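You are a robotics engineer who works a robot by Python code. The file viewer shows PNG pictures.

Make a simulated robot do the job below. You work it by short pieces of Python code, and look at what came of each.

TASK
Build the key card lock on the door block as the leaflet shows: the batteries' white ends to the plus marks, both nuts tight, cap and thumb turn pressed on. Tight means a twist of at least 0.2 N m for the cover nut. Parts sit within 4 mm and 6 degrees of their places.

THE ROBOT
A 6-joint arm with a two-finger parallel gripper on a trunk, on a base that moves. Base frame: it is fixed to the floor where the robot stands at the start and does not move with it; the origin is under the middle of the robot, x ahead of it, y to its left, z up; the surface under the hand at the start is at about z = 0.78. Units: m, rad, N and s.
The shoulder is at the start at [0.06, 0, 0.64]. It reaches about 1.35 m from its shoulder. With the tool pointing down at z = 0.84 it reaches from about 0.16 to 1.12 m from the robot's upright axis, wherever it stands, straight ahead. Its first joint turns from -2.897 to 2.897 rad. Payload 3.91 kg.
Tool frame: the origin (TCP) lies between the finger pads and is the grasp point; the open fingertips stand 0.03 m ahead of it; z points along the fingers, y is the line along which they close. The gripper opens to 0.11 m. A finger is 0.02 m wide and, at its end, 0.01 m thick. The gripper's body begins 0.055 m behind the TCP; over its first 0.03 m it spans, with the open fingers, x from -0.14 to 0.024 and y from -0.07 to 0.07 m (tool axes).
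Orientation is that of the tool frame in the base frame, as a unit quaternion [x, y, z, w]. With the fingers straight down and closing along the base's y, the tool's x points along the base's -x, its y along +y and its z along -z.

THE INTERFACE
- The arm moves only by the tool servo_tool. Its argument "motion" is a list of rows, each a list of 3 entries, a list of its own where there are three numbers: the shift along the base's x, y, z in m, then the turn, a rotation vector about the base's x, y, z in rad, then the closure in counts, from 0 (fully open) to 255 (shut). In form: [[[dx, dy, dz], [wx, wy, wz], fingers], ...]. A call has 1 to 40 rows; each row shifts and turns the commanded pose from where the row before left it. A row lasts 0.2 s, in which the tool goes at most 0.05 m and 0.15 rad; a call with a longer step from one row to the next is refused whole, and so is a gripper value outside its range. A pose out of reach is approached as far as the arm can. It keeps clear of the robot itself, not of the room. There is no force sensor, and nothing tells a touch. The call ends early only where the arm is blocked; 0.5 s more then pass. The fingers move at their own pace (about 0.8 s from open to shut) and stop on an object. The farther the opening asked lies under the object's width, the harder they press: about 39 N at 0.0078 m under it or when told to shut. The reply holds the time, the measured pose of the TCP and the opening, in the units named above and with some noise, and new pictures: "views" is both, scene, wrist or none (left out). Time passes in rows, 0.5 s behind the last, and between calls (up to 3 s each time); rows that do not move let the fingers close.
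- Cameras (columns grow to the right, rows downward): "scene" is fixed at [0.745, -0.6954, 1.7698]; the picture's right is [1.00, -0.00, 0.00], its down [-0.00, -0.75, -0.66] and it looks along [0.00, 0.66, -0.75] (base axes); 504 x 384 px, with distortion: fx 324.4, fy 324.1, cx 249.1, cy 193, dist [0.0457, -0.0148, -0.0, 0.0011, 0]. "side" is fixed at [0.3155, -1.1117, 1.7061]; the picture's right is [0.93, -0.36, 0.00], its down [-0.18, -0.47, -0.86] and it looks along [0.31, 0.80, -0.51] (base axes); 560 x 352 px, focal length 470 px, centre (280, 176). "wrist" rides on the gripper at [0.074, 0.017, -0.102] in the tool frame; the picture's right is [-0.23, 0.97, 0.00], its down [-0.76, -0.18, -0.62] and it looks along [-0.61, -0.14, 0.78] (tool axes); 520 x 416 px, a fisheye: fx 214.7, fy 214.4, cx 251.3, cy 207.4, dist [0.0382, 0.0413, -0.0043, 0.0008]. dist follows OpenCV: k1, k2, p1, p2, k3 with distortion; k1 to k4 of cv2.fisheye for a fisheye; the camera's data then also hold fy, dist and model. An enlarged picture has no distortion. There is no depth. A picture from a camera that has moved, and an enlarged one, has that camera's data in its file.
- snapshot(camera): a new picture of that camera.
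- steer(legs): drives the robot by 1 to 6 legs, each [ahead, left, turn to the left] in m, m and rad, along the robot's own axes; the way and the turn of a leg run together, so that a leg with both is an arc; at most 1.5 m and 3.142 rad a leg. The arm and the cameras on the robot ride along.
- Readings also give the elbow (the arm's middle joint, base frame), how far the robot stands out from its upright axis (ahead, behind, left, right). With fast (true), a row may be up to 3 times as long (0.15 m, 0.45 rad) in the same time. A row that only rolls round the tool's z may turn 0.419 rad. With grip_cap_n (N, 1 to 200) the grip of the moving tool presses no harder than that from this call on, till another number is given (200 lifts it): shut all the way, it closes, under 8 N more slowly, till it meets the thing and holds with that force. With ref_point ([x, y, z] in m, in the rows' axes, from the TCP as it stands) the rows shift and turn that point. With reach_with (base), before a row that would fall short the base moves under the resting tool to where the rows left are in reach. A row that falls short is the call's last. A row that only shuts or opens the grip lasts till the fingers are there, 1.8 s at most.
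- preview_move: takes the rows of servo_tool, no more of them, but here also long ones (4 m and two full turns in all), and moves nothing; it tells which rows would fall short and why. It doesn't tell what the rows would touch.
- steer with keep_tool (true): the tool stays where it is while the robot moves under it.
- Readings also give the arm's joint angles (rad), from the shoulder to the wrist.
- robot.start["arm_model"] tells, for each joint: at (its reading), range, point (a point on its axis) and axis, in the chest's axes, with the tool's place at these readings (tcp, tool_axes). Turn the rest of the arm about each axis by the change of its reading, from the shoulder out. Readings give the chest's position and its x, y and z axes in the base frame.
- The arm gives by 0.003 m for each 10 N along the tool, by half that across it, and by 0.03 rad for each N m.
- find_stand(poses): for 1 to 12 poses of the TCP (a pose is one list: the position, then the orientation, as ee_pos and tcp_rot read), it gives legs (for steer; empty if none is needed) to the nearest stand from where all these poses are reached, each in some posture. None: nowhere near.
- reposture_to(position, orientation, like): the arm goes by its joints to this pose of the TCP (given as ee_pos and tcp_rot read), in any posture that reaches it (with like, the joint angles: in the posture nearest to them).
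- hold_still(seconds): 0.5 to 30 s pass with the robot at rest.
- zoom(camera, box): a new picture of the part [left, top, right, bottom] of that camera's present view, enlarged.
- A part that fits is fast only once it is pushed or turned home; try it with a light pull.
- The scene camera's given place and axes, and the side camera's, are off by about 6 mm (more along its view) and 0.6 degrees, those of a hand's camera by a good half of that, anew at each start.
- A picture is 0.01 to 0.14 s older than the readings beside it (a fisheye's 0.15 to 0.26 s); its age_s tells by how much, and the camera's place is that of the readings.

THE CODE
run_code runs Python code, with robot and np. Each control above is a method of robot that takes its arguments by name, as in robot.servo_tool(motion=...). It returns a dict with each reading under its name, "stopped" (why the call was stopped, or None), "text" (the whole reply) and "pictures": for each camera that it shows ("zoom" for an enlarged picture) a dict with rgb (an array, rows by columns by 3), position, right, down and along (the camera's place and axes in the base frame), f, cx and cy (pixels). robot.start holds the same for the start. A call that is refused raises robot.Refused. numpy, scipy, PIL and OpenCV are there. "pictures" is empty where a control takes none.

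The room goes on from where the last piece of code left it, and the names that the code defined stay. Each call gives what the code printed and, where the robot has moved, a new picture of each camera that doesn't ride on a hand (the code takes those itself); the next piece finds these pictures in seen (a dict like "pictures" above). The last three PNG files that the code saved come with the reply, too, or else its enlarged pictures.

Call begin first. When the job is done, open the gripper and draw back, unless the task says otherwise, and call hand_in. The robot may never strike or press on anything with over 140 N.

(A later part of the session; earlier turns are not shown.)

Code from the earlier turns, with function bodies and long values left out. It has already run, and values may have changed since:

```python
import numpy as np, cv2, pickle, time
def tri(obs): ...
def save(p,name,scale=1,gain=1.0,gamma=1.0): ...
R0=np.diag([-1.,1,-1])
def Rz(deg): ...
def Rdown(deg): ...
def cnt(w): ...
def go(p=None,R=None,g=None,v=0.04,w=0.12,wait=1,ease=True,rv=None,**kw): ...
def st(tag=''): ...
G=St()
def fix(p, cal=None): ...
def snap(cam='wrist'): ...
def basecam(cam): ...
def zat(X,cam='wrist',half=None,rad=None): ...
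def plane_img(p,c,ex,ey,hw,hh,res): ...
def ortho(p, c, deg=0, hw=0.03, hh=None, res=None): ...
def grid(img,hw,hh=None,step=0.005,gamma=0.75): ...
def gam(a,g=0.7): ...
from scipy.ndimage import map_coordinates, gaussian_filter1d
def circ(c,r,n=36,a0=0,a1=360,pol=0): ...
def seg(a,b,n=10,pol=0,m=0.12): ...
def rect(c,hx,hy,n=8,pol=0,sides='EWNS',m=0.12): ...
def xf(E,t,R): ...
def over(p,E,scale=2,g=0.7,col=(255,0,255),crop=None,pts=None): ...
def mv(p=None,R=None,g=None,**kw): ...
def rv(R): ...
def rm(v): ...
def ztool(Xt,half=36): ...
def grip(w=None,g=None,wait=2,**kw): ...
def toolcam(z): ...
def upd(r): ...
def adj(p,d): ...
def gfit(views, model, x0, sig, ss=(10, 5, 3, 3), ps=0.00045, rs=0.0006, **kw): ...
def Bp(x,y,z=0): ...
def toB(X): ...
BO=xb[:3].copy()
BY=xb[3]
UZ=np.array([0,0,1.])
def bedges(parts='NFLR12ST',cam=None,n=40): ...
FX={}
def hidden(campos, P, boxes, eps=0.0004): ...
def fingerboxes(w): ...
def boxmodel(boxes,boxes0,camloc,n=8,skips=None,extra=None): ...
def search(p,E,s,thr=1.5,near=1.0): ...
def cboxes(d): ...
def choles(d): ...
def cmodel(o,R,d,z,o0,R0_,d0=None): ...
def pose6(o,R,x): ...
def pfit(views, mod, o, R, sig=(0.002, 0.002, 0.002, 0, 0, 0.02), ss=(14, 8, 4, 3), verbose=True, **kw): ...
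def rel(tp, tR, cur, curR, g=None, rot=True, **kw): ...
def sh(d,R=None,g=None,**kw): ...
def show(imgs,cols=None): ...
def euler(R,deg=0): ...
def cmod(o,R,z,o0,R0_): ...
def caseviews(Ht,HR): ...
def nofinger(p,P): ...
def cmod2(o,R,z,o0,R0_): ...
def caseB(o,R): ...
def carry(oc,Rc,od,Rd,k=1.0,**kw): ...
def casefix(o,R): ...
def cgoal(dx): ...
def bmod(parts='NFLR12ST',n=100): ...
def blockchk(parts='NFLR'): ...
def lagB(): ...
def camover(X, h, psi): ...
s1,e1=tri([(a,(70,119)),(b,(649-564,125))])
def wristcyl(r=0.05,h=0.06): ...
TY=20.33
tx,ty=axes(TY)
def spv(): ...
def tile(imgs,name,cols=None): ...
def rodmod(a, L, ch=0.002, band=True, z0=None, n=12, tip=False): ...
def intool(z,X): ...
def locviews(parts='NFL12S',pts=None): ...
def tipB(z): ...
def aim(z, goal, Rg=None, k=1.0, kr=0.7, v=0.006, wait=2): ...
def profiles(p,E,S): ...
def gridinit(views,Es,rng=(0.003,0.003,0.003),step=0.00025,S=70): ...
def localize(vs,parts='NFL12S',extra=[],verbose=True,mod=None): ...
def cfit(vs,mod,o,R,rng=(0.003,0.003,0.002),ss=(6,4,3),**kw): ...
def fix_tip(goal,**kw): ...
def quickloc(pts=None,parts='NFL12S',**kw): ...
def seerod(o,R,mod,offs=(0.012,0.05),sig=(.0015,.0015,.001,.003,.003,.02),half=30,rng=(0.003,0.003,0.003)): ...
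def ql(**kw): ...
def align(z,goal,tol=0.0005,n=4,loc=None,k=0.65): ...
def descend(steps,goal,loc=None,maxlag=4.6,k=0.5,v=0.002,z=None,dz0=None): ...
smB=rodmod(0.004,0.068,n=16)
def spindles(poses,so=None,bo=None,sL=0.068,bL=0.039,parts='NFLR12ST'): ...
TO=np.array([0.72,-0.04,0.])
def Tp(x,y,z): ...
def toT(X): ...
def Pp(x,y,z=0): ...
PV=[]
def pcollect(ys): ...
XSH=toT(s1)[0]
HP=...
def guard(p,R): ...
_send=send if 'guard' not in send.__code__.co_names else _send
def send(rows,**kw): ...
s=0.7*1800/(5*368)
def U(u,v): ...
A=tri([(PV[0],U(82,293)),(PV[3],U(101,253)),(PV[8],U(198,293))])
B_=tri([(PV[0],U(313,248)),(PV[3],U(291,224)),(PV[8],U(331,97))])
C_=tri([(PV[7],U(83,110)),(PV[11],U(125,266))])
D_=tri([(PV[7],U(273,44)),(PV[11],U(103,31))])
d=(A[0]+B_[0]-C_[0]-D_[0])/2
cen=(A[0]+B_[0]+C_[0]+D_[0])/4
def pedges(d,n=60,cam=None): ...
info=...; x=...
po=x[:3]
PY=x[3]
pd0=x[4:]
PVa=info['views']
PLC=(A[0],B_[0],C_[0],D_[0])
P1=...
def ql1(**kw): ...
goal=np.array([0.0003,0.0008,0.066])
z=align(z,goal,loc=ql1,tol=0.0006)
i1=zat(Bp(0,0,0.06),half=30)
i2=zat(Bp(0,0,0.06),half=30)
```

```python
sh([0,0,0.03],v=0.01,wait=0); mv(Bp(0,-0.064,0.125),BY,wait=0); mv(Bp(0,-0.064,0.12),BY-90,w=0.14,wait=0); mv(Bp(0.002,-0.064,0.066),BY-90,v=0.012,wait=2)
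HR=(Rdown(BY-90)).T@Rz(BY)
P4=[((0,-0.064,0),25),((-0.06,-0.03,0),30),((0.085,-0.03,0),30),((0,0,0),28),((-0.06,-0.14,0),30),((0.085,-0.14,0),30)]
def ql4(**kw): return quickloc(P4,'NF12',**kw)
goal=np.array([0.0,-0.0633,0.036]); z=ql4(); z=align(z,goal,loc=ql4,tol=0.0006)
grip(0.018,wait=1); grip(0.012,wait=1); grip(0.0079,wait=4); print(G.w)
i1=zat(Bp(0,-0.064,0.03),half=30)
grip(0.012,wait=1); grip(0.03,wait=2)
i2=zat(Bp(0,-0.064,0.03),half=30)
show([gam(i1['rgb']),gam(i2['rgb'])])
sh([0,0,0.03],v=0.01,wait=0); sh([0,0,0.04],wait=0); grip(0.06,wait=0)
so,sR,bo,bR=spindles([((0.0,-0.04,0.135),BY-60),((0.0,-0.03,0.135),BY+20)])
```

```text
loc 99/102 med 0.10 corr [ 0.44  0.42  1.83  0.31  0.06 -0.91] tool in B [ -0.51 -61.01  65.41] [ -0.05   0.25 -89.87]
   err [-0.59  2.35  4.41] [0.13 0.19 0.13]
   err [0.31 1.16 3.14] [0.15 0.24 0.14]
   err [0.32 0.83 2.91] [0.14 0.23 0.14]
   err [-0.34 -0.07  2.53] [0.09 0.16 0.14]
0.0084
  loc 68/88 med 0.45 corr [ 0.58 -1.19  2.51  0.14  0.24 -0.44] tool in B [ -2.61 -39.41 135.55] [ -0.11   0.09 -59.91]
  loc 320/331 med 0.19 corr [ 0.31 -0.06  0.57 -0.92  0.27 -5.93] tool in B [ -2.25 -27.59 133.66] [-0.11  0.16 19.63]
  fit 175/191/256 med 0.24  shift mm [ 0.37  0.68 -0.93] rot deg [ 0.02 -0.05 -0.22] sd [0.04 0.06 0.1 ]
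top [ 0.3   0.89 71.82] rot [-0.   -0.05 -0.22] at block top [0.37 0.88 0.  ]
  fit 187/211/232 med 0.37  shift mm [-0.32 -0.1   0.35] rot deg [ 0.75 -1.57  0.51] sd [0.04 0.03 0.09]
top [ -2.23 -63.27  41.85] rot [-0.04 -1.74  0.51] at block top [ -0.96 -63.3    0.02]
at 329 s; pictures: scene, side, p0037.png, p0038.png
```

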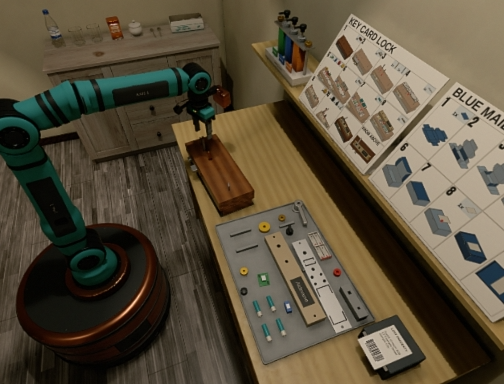

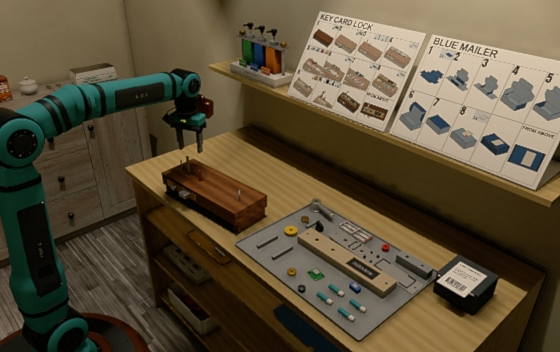

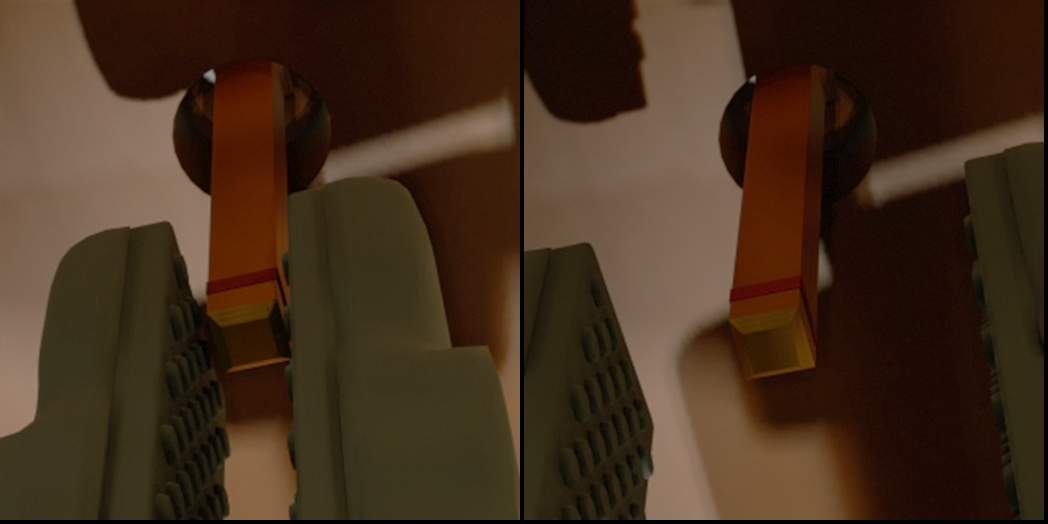

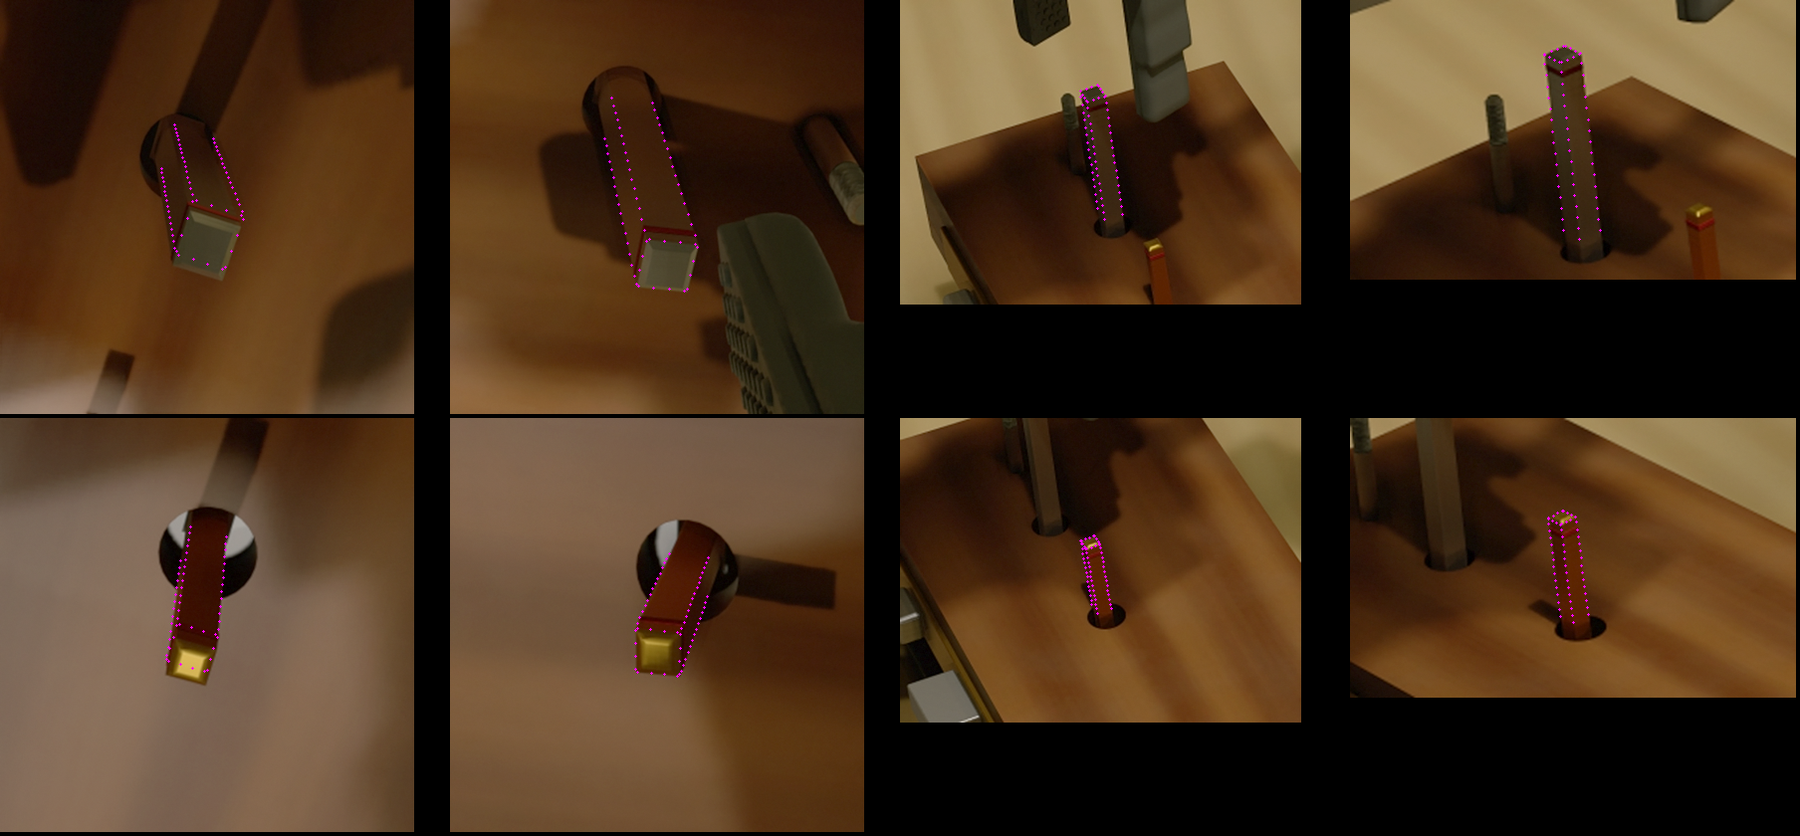

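```python
a_,b_,c_,d_=PLC; yv=(a_+b_-c_-d_); yv/=np.linalg.norm(yv); xv=np.cross(yv,UZ); xv/=np.linalg.norm(xv); PR=np.c_[xv,yv,np.cross(xv,yv)]
po=(a_+b_+c_+d_)/4+PR@[0,0.108,0]; pd0=np.array([6.6,5.5,3.65,3.65,26,51,-267])/1000
PVa=[]
for g in sorted({z['gid'] for z in PV}):
    vs=[z for z in PV if z['gid']==g]; t=-gridinit(vs,[xf(pedges(pd0,150)[92:],po,PR)]*len(vs),rng=(0.0025,)*3); print(t*1000); PVa+=[adj(z,t) for z in vs]
x,info=gfit(PVa,lambda x,k:xf(pedges(x[6:],120),*pose6(po,PR,x)),np.r_[np.zeros(6),pd0],[.001]*3+[.005]*3+[.0002]*4+[.001]*3,ss=(8,4,3),verbose=True); print(x*1000,info['d']*1000)
po,PR=pose6(po,PR,x);pd0=x[6:]; PVa=info['views']; print(po,euler(PR,TY))
show([over(z,xf(pedges(pd0),po,PR),0.7) for z in PVa],5)
ims=[]
for i,c,h in [(1,(0,-0.035,0.0),0.03),(2,(0,-0.1,0.0),0.03),(6,(0,-0.145,0),0.03),(7,(0,-0.235,0),0.03)]:
    img,X=plane_img(PVa[i],po+PR@np.array(c),PR[:,0],-PR[:,1],h,h,0.0001); ims.append(grid(img,h,step=0.005))
show(ims,2)
```

```text
[-1.25  1.75 -2.  ]
[ 0.   -0.25 -2.5 ]
[ 0.75  1.   -2.5 ]
fit inl 948/960/4320 med 0.13 px
[  -0.1403    0.5915   -0.5188   -7.974     2.4527   -0.9007    6.9072    5.8784    3.7566    3.7293   26.0464   50.0173 -266.0605] [[ 0.3261 -0.7989 -0.1806 -0.0263 -0.0107  0.5055]
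 [-0.4804  1.1766  0.5535  0.7367  0.3437  0.1803]
 [ 0.244  -0.7563 -0.0409 -0.5989 -0.3672 -0.6682]]
[ 0.9203 -0.1122  0.7997] [ 2.79  0.26 -0.96]
at 329 s; pictures: p0039.png, p0040.png
```

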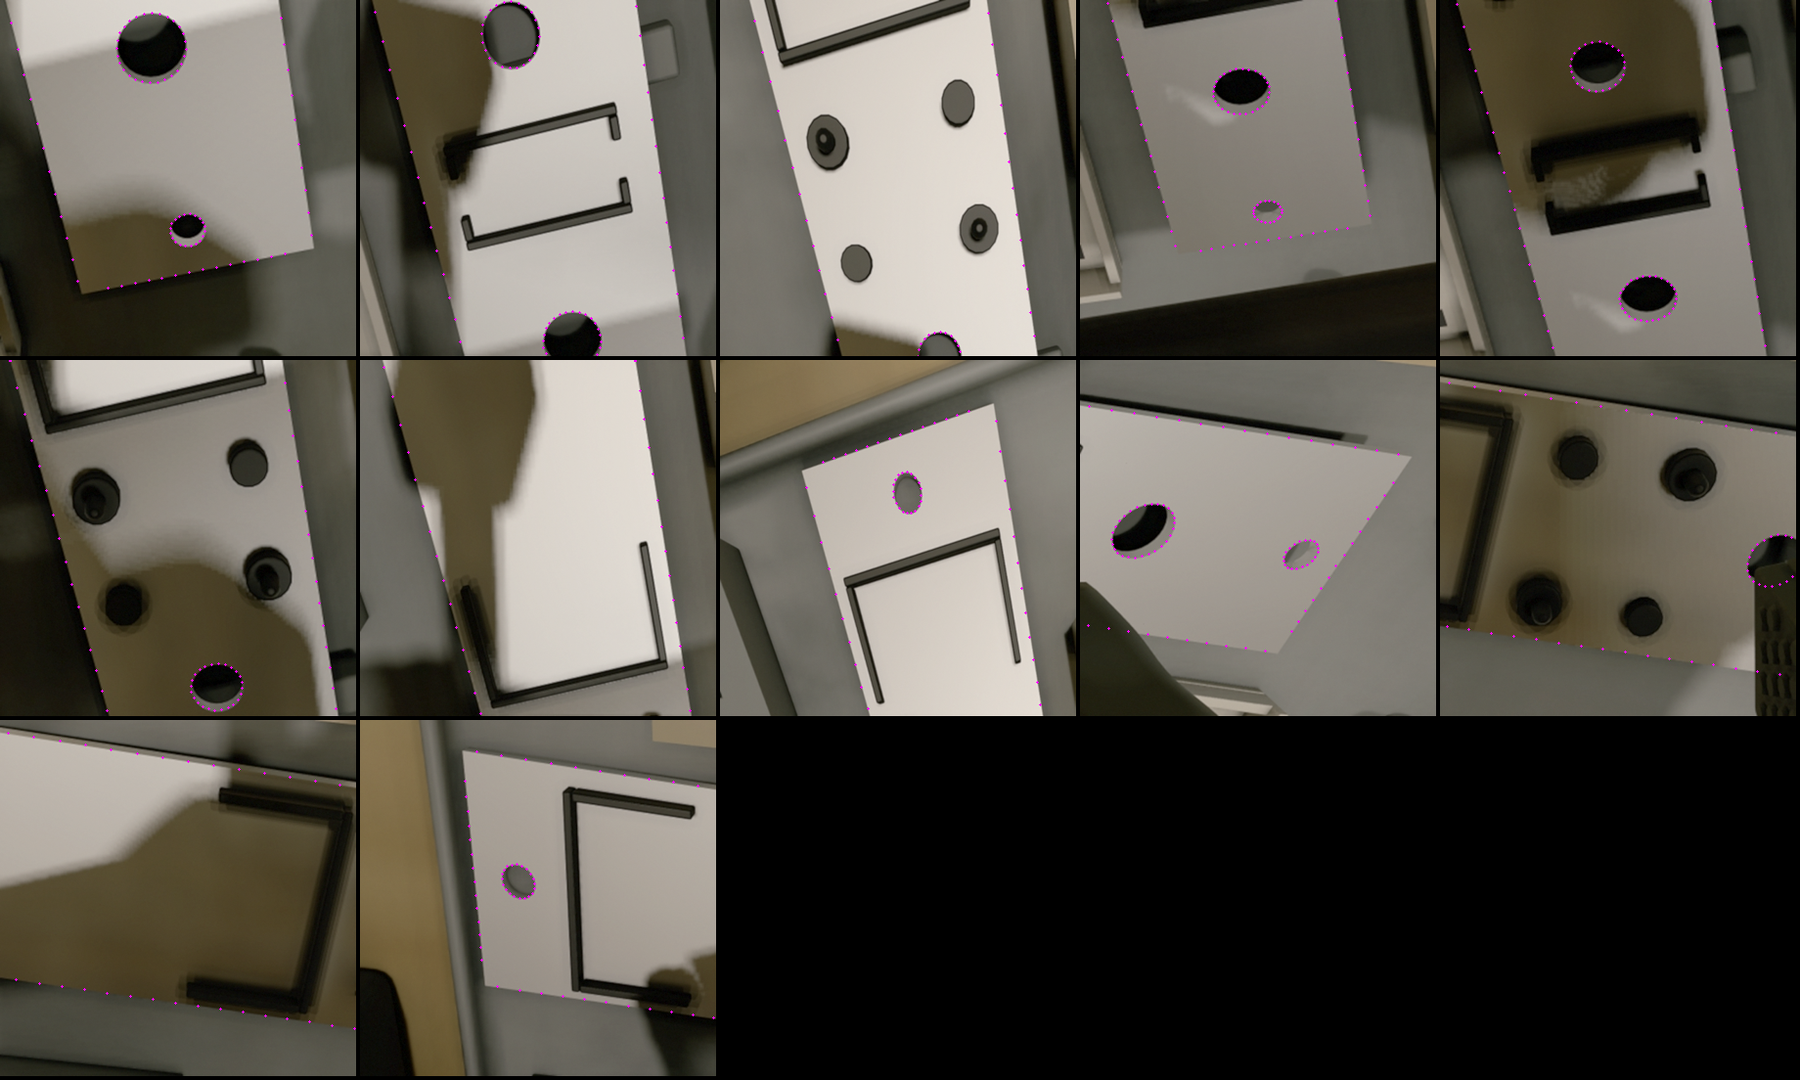

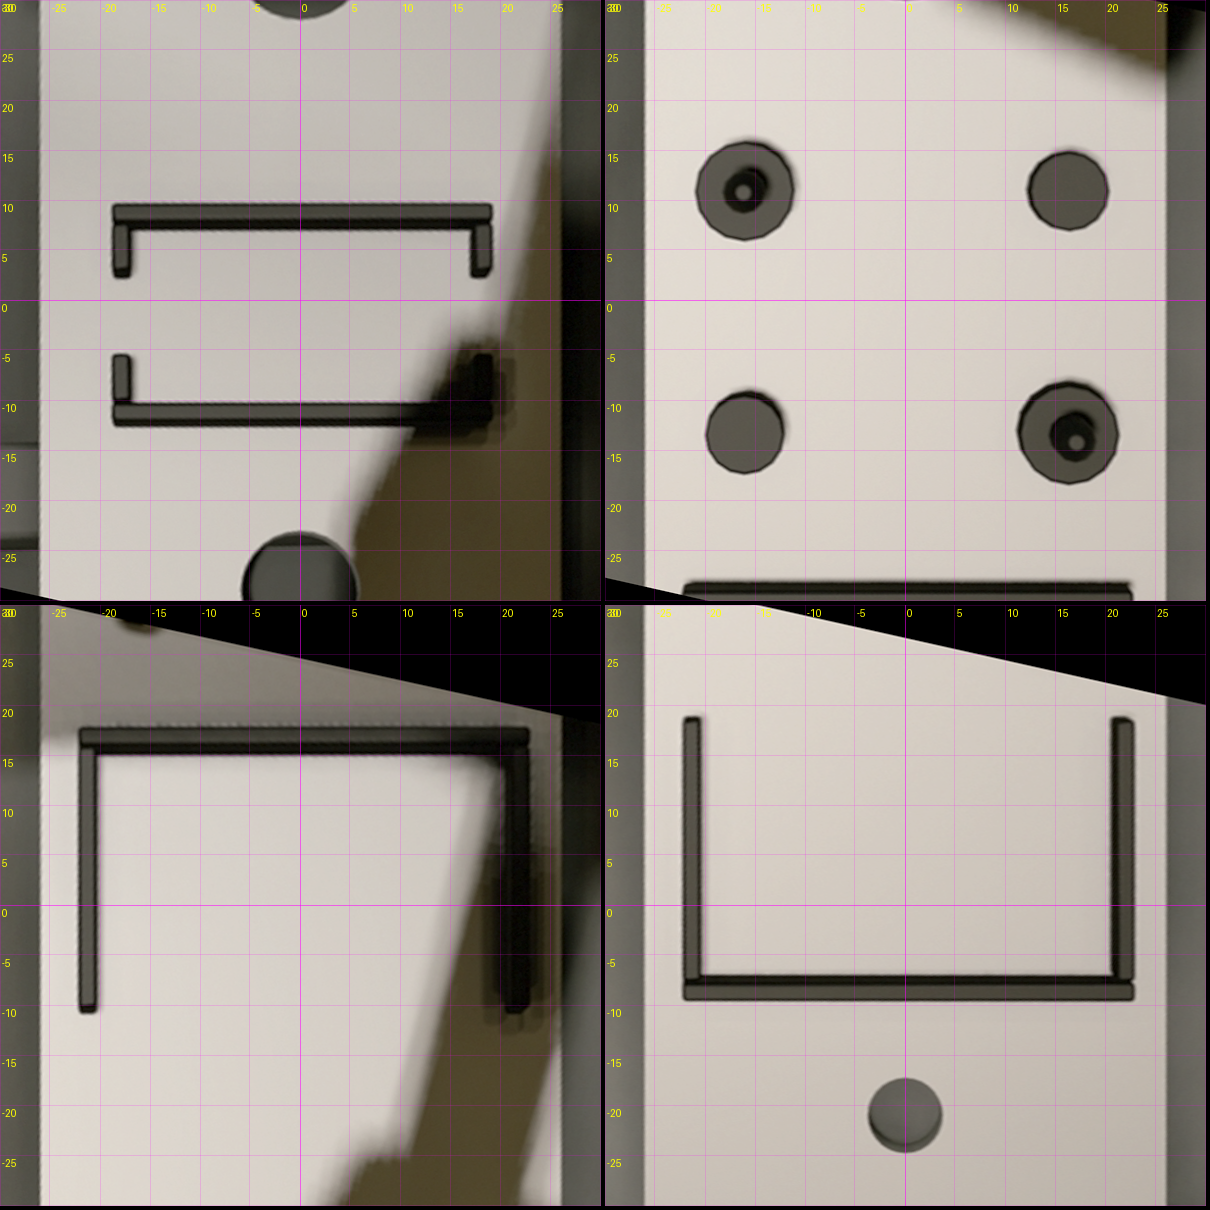

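```python
mv(Bp(0.03,-0.2,0.15),TY-40,wait=0); G.off=np.array([0,0.0005,0.002])
pg=po+PR@[0,-0.108,0]; print(pg,toT(pg))
mv(pg+[0,0,0.14],TY-90,g=cnt(0.057),wait=0); RG=PR@Rdown(-90); mv(pg+PR@[0,0,0.07],RG,wait=2); st()
zf=toolcam(ztool([0.01,G.w/2+0.008,0.0],45))
img,X=plane_img(zf,[0.01,G.w/2+0.01,0.0],np.array([0,1.,0]),np.array([0,0,1.]),0.015,0.035,0.0001); i1=grid(img,0.015,0.035,gamma=.5)
def pmod(o,R,z,o0,R0_): return xf(pedges(pd0,150),o,R)
vs=[zat(po+PR@[0,y,0],half=38) for y in(-0.01,-0.06,-0.115)]; zc=zat(po+PR@[-0.04,-0.108,0.01],half=36)
o,R,info=cfit(vs,pmod,po,PR,sig=(.002,.002,.002,.002,.002,.003))
ims=[grid(ortho(zc,(o+R@[-0.04,-0.108,0])*[1,1,0]+[0,0,0.8148],TY-0.96,0.03,res=0.0001)[0],0.03)]
show([i1]+ims+[over(vs[1],pmod(o,R,0,0,0),1.1)])
```

```text
[ 0.956  -0.214   0.7945] [ 0.1609 -0.2452  0.7945]
 pos [ 0.9507 -0.2152  0.8616] err mm [-6.8  2.4 -0.8] yaw -70.69 roterr mrad [-0. -0. -1.] w 0.0574 q7 0.98
  fit 229/229/1260 med 0.07  shift mm [-0.09 -0.02 -0.1 ] rot deg [-0.02 -0.03  0.03] sd [0.02 0.03 0.1 ]
at 337 s; pictures: scene, side, p0041.png
```

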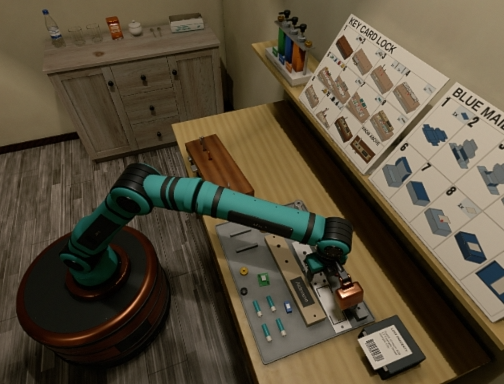

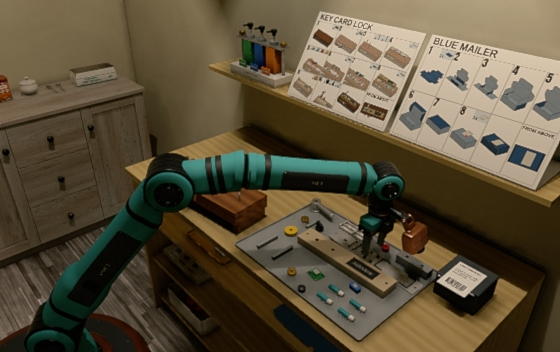

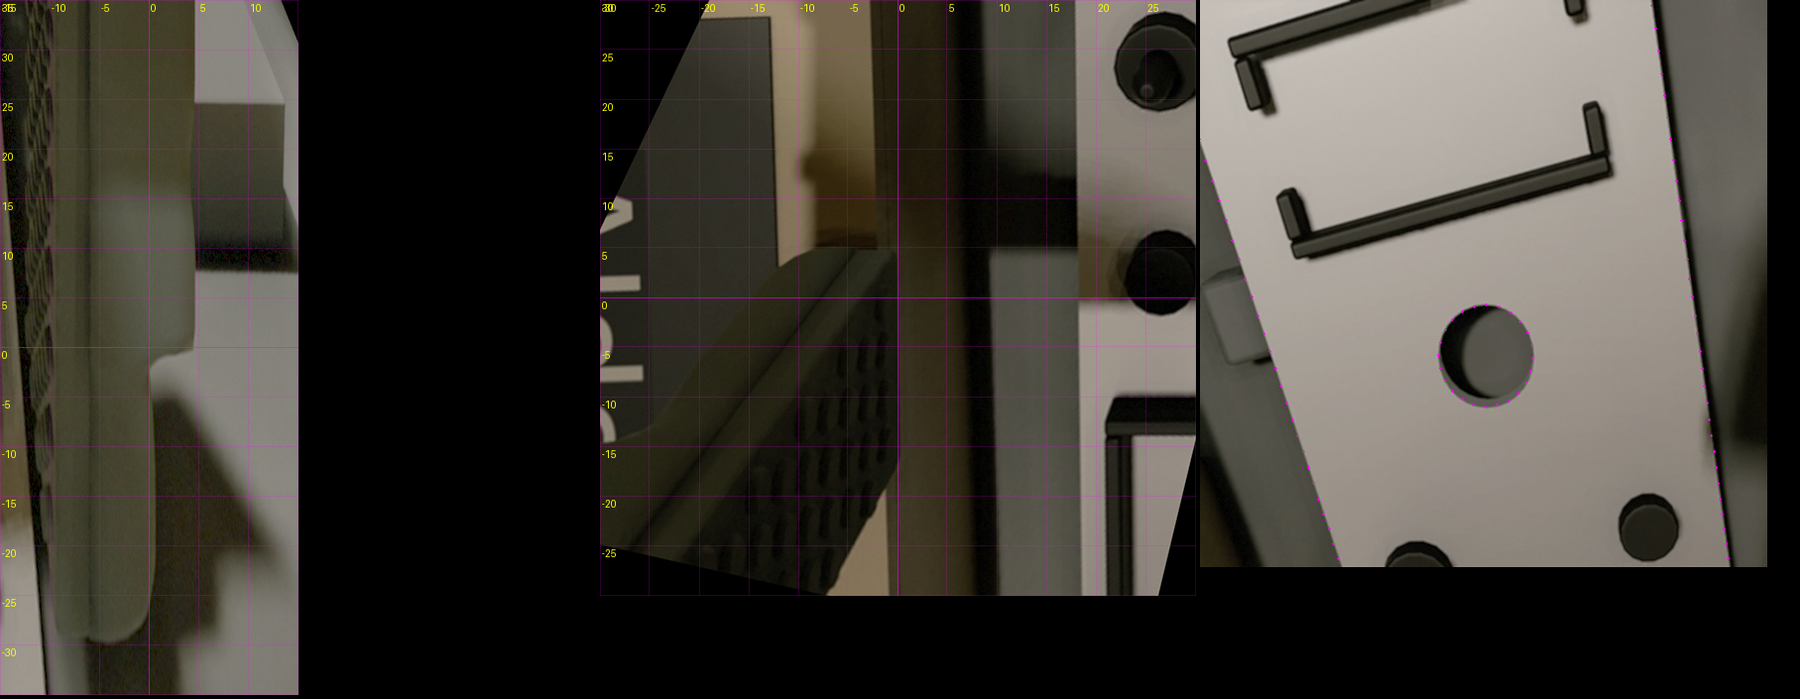

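```python
print((o-po)*1000, 'tool in plate',np.round((vs[0]['tp']-o)@R*1000,2)); print(G.r['text'])
upd(robot.hold_still(seconds=1.0)); st()
def seeplate(ys=(-0.01,-0.06,-0.115),o=None,R=None,**kw):
    o=po if o is None else o; R=PR if R is None else R
    vs=[zat(o+R@[0,y,0],half=38) for y in ys]
    o,R,info=cfit(vs,pmod,o,R,sig=(.002,.002,.002,.003,.003,.004),**kw); print('tool in plate',np.round((vs[0]['tp']-o)@R*1000,2),euler(R.T@vs[0]['tRe']@Rdown(-90).T)); return o,R,vs
o,R,vs=seeplate()
```

```text
[-0.3439 -1.2725  1.9005] tool in plate [  -4.49 -103.24   65.52]
t: 337.3
ee_pos: [0.9507, -0.2152, 0.8616]
tcp_rot: [0.578, 0.815, 0.012, -0.021]
grip_width: 0.0574
joint angles: [0.246, 0.592, 0.0, 1.124, 0.038, 1.45, 0.983]
elbow: [0.4173, -0.0894, 1.1044]
joints allow a turn about the tool's z of: [1.92, -3.84]
robot x, y, heading: [-0.0025, 0.0025, 0.001]
stands out: [1.042, 0.304, 0.305, 0.358]
chest position: [0.064, 0.0002, 0.6403]
chest axes: [[1.0, 0.0, -0.0055], [0.0, 1.0, 0.0012], [0.0055, -0.0012, 1.0]]
 pos [ 0.9509 -0.2152  0.8616] err mm [-6.6  2.4 -0.8] yaw -70.69 roterr mrad [-0. -0. -1.] w 0.0574 q7 0.98
  fit 216/216/1260 med 0.10  shift mm [-0.08 -0.04 -0.11] rot deg [-0.01 -0.06  0.04] sd [0.02 0.03 0.1 ]
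tool in plate [  -4.95 -103.54   65.61] [ 0.01  0.03 -0.11]
at 338 s; pictures: scene, side, 882_zoom.png, 883_zoom.png, 884_zoom.png
```

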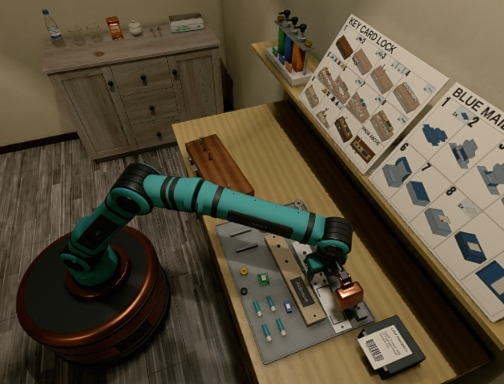

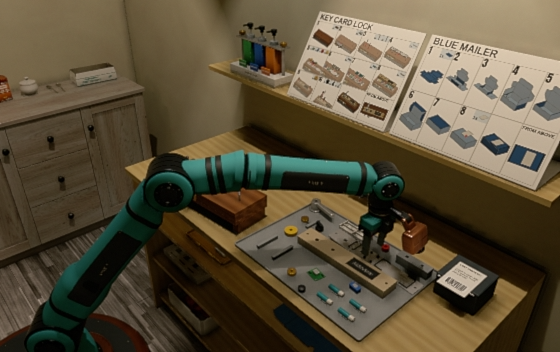

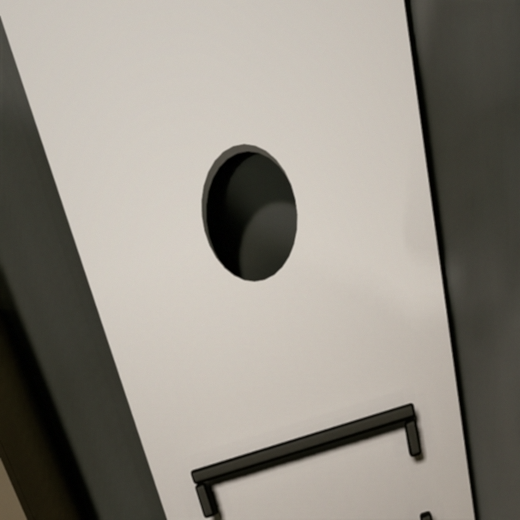

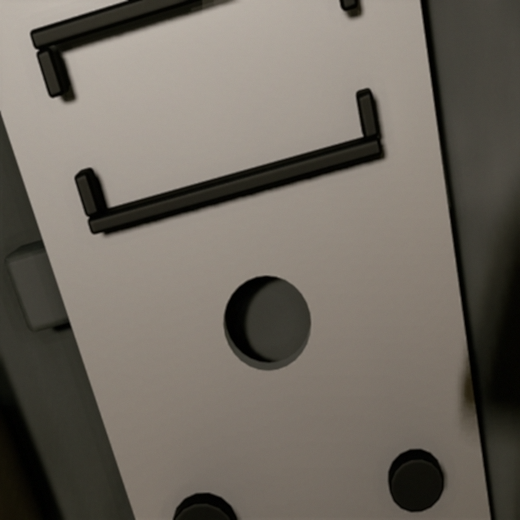

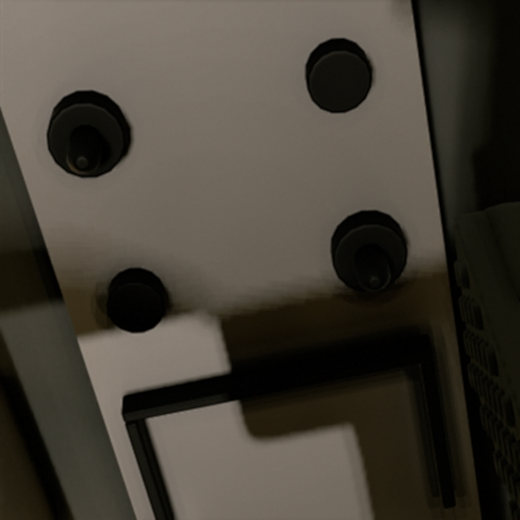

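```python
def resync():
    G.off=np.array([0,0,0.002]); G.cp=G.pos-G.off; G.tp=G.pos.copy()
def mv(p=None,R=None,g=None,wait=1,**kw):
    if np.isscalar(R): R=Rdown(R)
    p=G.tp if p is None else np.array(p,float); R=G.tR if R is None else R
    r=go(p-G.off,R,g,wait=max(wait,1),**kw); e=G.pos-p
    if np.linalg.norm(e)>0.004:
        print('mv: off by',np.round(e*1000,1),'- resync'); resync()
        if np.linalg.norm(e)<0.012: r=go(p-G.off,R,g,wait=max(wait,1),v=0.01)
        else: raise RuntimeError('large position error')
    G.tp=p.copy(); G.tR=R.copy(); return r
resync()
def goplate(o,R,vs,h,k=1.0):
    cur=vs[0]['tp']; t=o+R@[0,-0.108,h]; d=(t-cur)@R; d[:2]*=k
    sh(R@d,v=0.008,wait=2)
goplate(o,R,vs,0.056,k=0.85); o,R,vs=seeplate(verbose=False)
goplate(o,R,vs,0.04,k=0.7); o,R,vs=seeplate(verbose=False); st()
show([over(vs[2],pmod(o,R,0,0,0),1),gam(zat(pg+[0,0,0.01],'scene',half=22)['rgb']),gam(zat(pg+[0,0,0.01],'side',half=22)['rgb'])])
```

```text
tool in plate [   0.8  -108.9    57.86] [-0.07 -0.06 -0.09]
tool in plate [   0.23 -108.58   41.22] [-0.15  0.09 -0.06]
 pos [ 0.9569 -0.2171  0.8369] err mm [ 2.1 -1.3  4.9] yaw -70.69 roterr mrad [-0. -0. -1.] w 0.0574 q7 0.98
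at 341 s; pictures: scene, side, p0042.png
```

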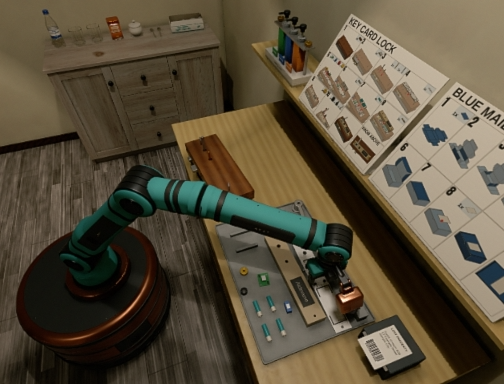

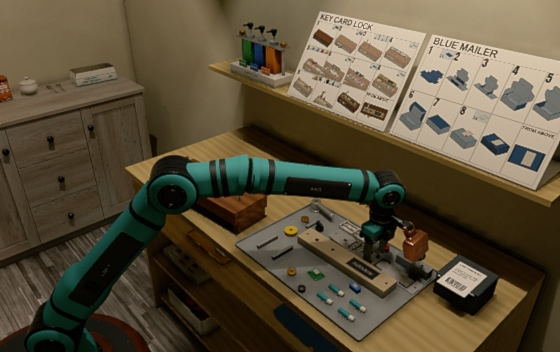

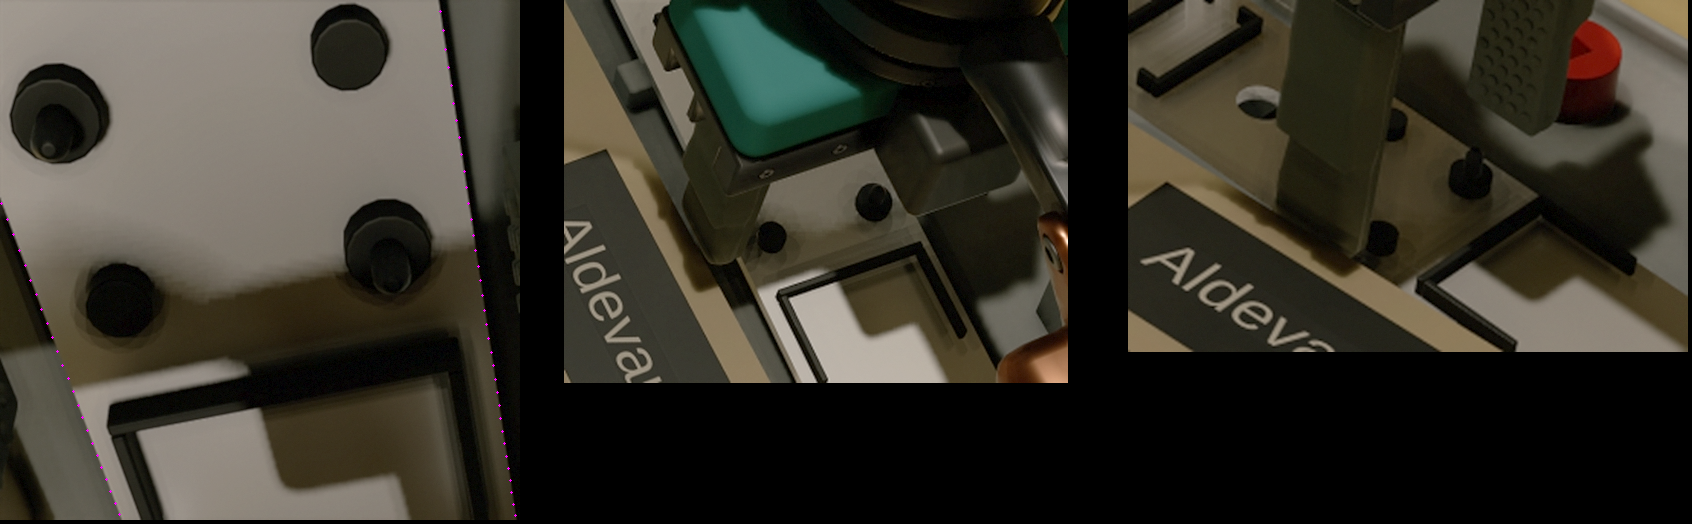

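```python
goplate(o,R,vs,0.0225,k=0.5); o,R,vs=seeplate(verbose=False)
t=(vs[0]['tp']-o)@R
if abs(t[0])<0.002 and 0.0205<t[2]<0.0245:
    grip(g=255); st('gripped')
    sh([0,0,0.01],v=0.003,wait=0); sh([0,0,0.035],v=0.008,wait=2); st('lifted')
    o,R,vs=seeplate(o=o+[0,0,0.045],R=R)
    Ht=intool(vs[0],o); HR=vs[0]['tRe'].T@R; print(Ht*1000,euler(R,TY))
show([over(vs[2],pmod(o,R,0,0,0),1)]+[over(z,pmod(o,R,0,0,0),1) for z in [zat(o+R@[0,-0.108,0],c,half=60) for c in('scene','side')]])
```

```text
tool in plate [   0.67 -108.5    21.82] [-0.14 -0.01 -0.07]
gripped pos [ 0.9577 -0.2158  0.818 ] err mm [ 3.4 -1.1  4.7] yaw -70.69 roterr mrad [-0. -0. -1.] w 0.0515 q7 0.98
lifted pos [ 0.9574 -0.2164  0.8621] err mm [ 3.1 -1.7  3.8] yaw -70.69 roterr mrad [-0. -0. -1.] w 0.0515 q7 0.98
  fit 104/109/1260 med 0.18  shift mm [-0.09 -0.09 -0.3 ] rot deg [-0.01 -0.09  0.02] sd [0.03 0.03 0.09]
tool in plate [   0.16 -108.45   21.44] [-0.09  0.2  -0.07]
[108.4833  -0.2214  21.2743] [ 2.84  0.11 -0.95]
at 347 s; pictures: scene, side, p0043.png
```

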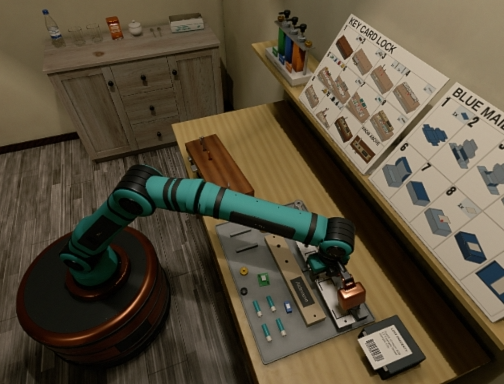

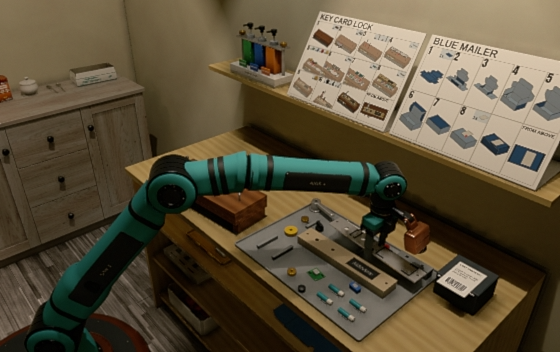

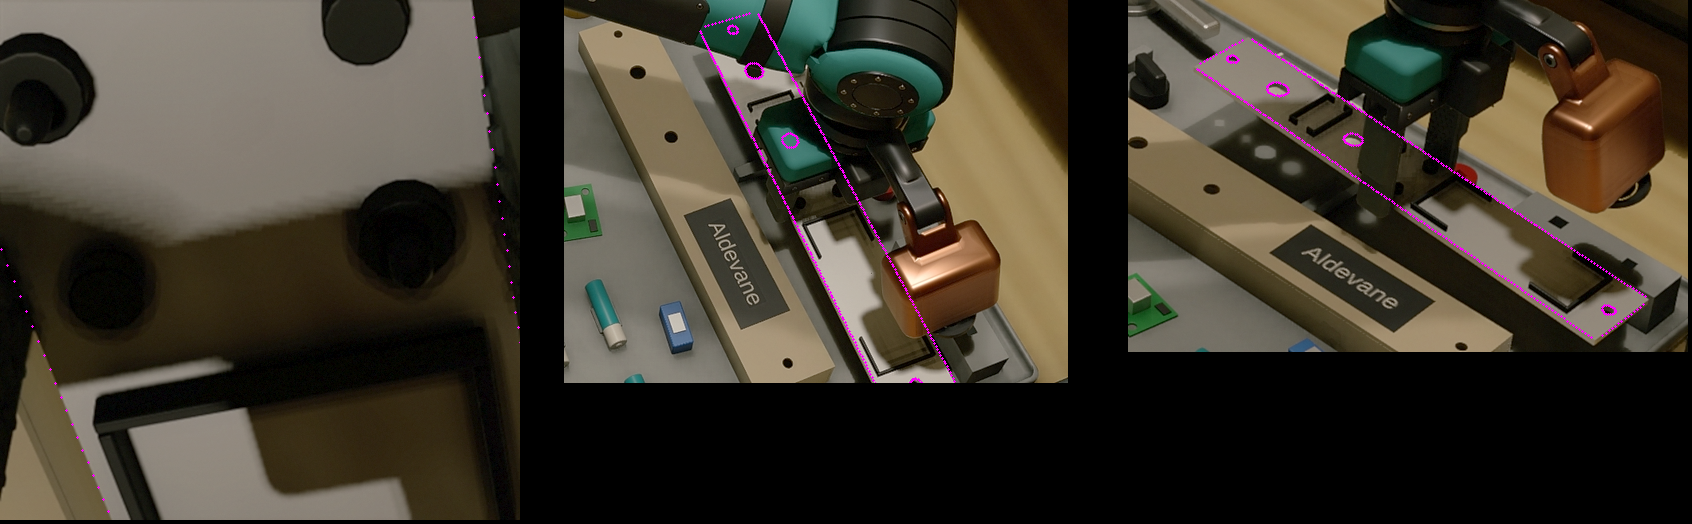

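```python
resync()
RGB=Rz(BY)@HR.T
mv(G.pos-0.05*tx+[0,0,0.14],Rz(TY)@HR.T,v=0.025); mv(Bp(0.02,-0.3,0.135),RGB,v=0.03); mv(Bp(0,-0.1085,0.135),RGB,v=0.03); mv(Bp(0,-0.1085,0.108),RGB,v=0.008,wait=2); st()
w0=snap(); save(w0,'a.png',2,gamma=.7)
o=w0['tp']+w0['tRe']@Ht; R=w0['tRe']@HR
vf=[zat(Bp(0,y,0.05),c,half=30) for c in('scene','side') for y in (0,-0.24)]
show([over(z,np.vstack([pmod(o,R,0,0,0),bedges('ST',z['position'])]),1.2) for z in vf],2)
```

```text
mv: off by [-1.9  0.9  3.5] - resync
 pos [0.5902 0.2485 0.9735] err mm [ 1.6 -0.4 -0.4] yaw -63.34 roterr mrad [-3. -4.  1.] w 0.0515 q7 1.55
at 358 s; pictures: scene, side, a.png, p0044.png
```

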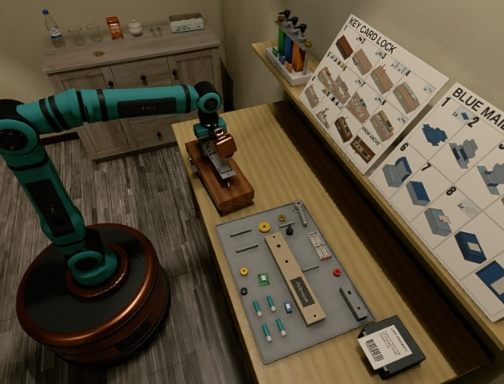

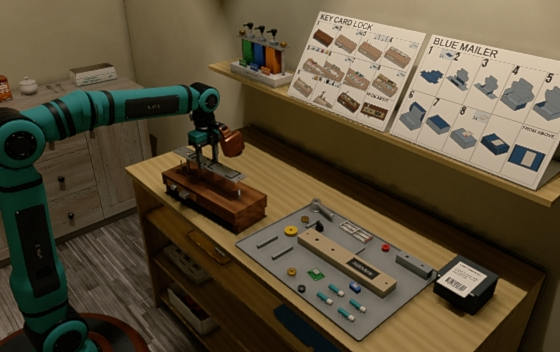

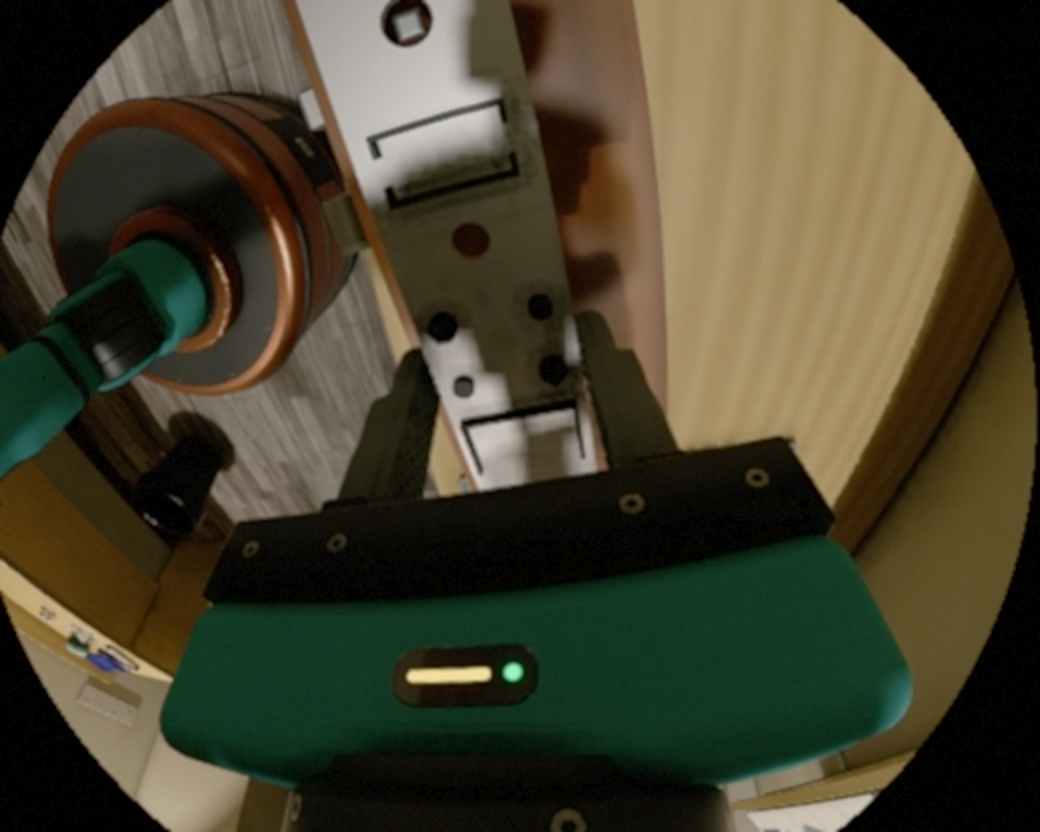

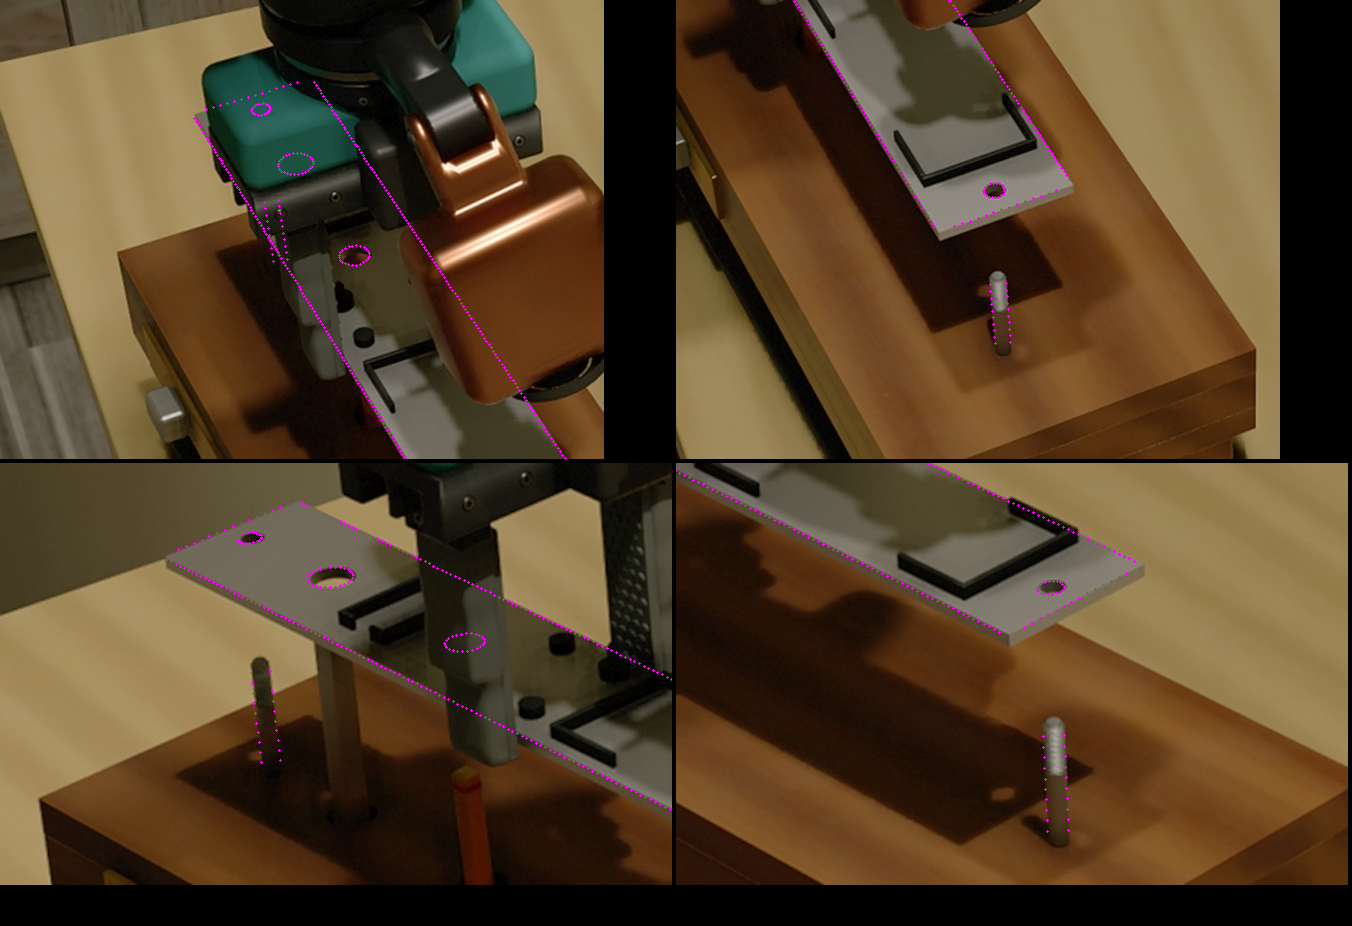

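```python
def occl(E,campos,o,R,boxes):
    return E[~hidden((campos-o)@R,(E[:,:3]-o)@R,boxes,eps=-0.0007)]
PBOX=[([-0.026,-0.266,-0.0035],[0.026,0.05,0.0])]
def joint(vw,vf,o,R,mod,boxes,static,sig=(.002,.002,.002,.004,.004,.004),ss=(6,4,3,2),verbose=True,rng=(0.003,)*3):
    # held thing (o,R as seen from vw[0]'s estimated pose) and wrist pose, against fixed things
    o=o+gridinit(vw,[mod(o,R,z,o,R) for z in vw],(0.001,0.001,0.001))
    Es=[static(z,o,R) for z in vw]+[mod(o,R,z,o,R) for z in vf]
    # shift of the hand: static edges move the other way in the wrist views
    P=[profiles(p,E,70) for p,E in zip(vw+vf,Es)]; sg=[-1]*len(vw)+[1]*len(vf)
    mag=np.vstack([a[0] for a in P if a is not None]); J=np.vstack([a[1]*s for a,s in zip(P,sg) if a is not None])
    from scipy.ndimage import maximum_filter1d
    mag=gaussian_filter1d(maximum_filter1d(mag,2,axis=1),1.0,axis=1)
    T=np.stack(np.meshgrid(*[np.arange(-r,r+1e-9,0.00025) for r in rng],indexing='ij'),-1).reshape(-1,3); sc=np.zeros(len(T))
    for m_,j in zip(mag,J): sc+=m_[np.clip(np.round((T@j+70)*2).astype(int),0,len(m_)-1)]
    t=T[sc.argmax()]; o=o+t; vs=[adj(z,t) for z in vw]+vf
    St=[static(z,o,R) if z['cam']=='wrist' else np.zeros((0,7)) for z in vs]
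    x,info=gfit(vs,lambda x,k:np.vstack([mod(*pose6(o,R,x),vs[k],o,R),St[k]]),np.zeros(6),sig,ss=ss,rs=0.001)
    o,R=pose6(o,R,x)
    if verbose: print('  joint %d/%d med %.2f t'%(info['inl'],info['n'],info['med']),np.round(t*1000,2),'sd',np.round(info['sd'][:3]*1000,2))
    return o,R,info['views']
def steeltop(z): return xf(rect([0,0,-0.002],0.004,0.004,6),so,sR)
def pstatic(z,o,R): return np.vstack([occl(bedges('NF',z['position'],200),z['position'],o,R,PBOX)]+([steeltop(z)] if (o[2]-BO[2])>0.06 else []))
def platefix(show_=False):
    b=basecam('wrist'); o=b['tp']+b['tRe']@Ht; R=b['tRe']@HR
    vw=[zat(o+R@[0,y,0],half=h) for y,h in((-0.005,30),(-0.06,40),(-0.125,36))]+[zat(Bp(x,y,0),half=30) for x,y in((-0.06,-0.005),(0.085,-0.02),(0.085,-0.11))]
    vf=[zat(o+R@[0,y,0],c,half=24) for c,y in(('scene',-0.235),('side',0.015),('side',-0.235))]
    o=vw[0]['tp']+vw[0]['tRe']@Ht; R=vw[0]['tRe']@HR
    o,R,vs=joint(vw,vf,o,R,pmod,PBOX,pstatic)
    print('  holes: stud1',np.round((toB(o+R@[0,0.04,0])-[0,0.04,0])*1000,2),'big',np.round(toB(o)*1000,2),'stud2',np.round((toB(o+R@[0,-0.256,0])-[0,-0.256,0])*1000,2),'rot',euler(R,BY),'inhand',np.round(intool(vs[0],o)*1000,2),euler(vs[0]['tRe'].T@R@HR.T))
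    if show_: show([over(z,np.vstack([pmod(o,R,0,0,0),pstatic(z,o,R)]),0.8) for z in vs],5)
    return o,R,vs
o,R,vs=platefix(True)
```

```text
joint 670/698 med 0.17 t [ 0.5  -0.25  0.5 ] sd [0.04 0.04 0.04]
  holes: stud1 [ 1.9  -1.16 83.32] big [ 1.8  -1.16 83.54] stud2 [ 1.2  -1.15 84.91] rot [-0.31 -0.04 -0.14] inhand [108.5   -0.29  21.68] [ 0.01 -0.11  0.  ]
at 358 s; pictures: p0045.png
```

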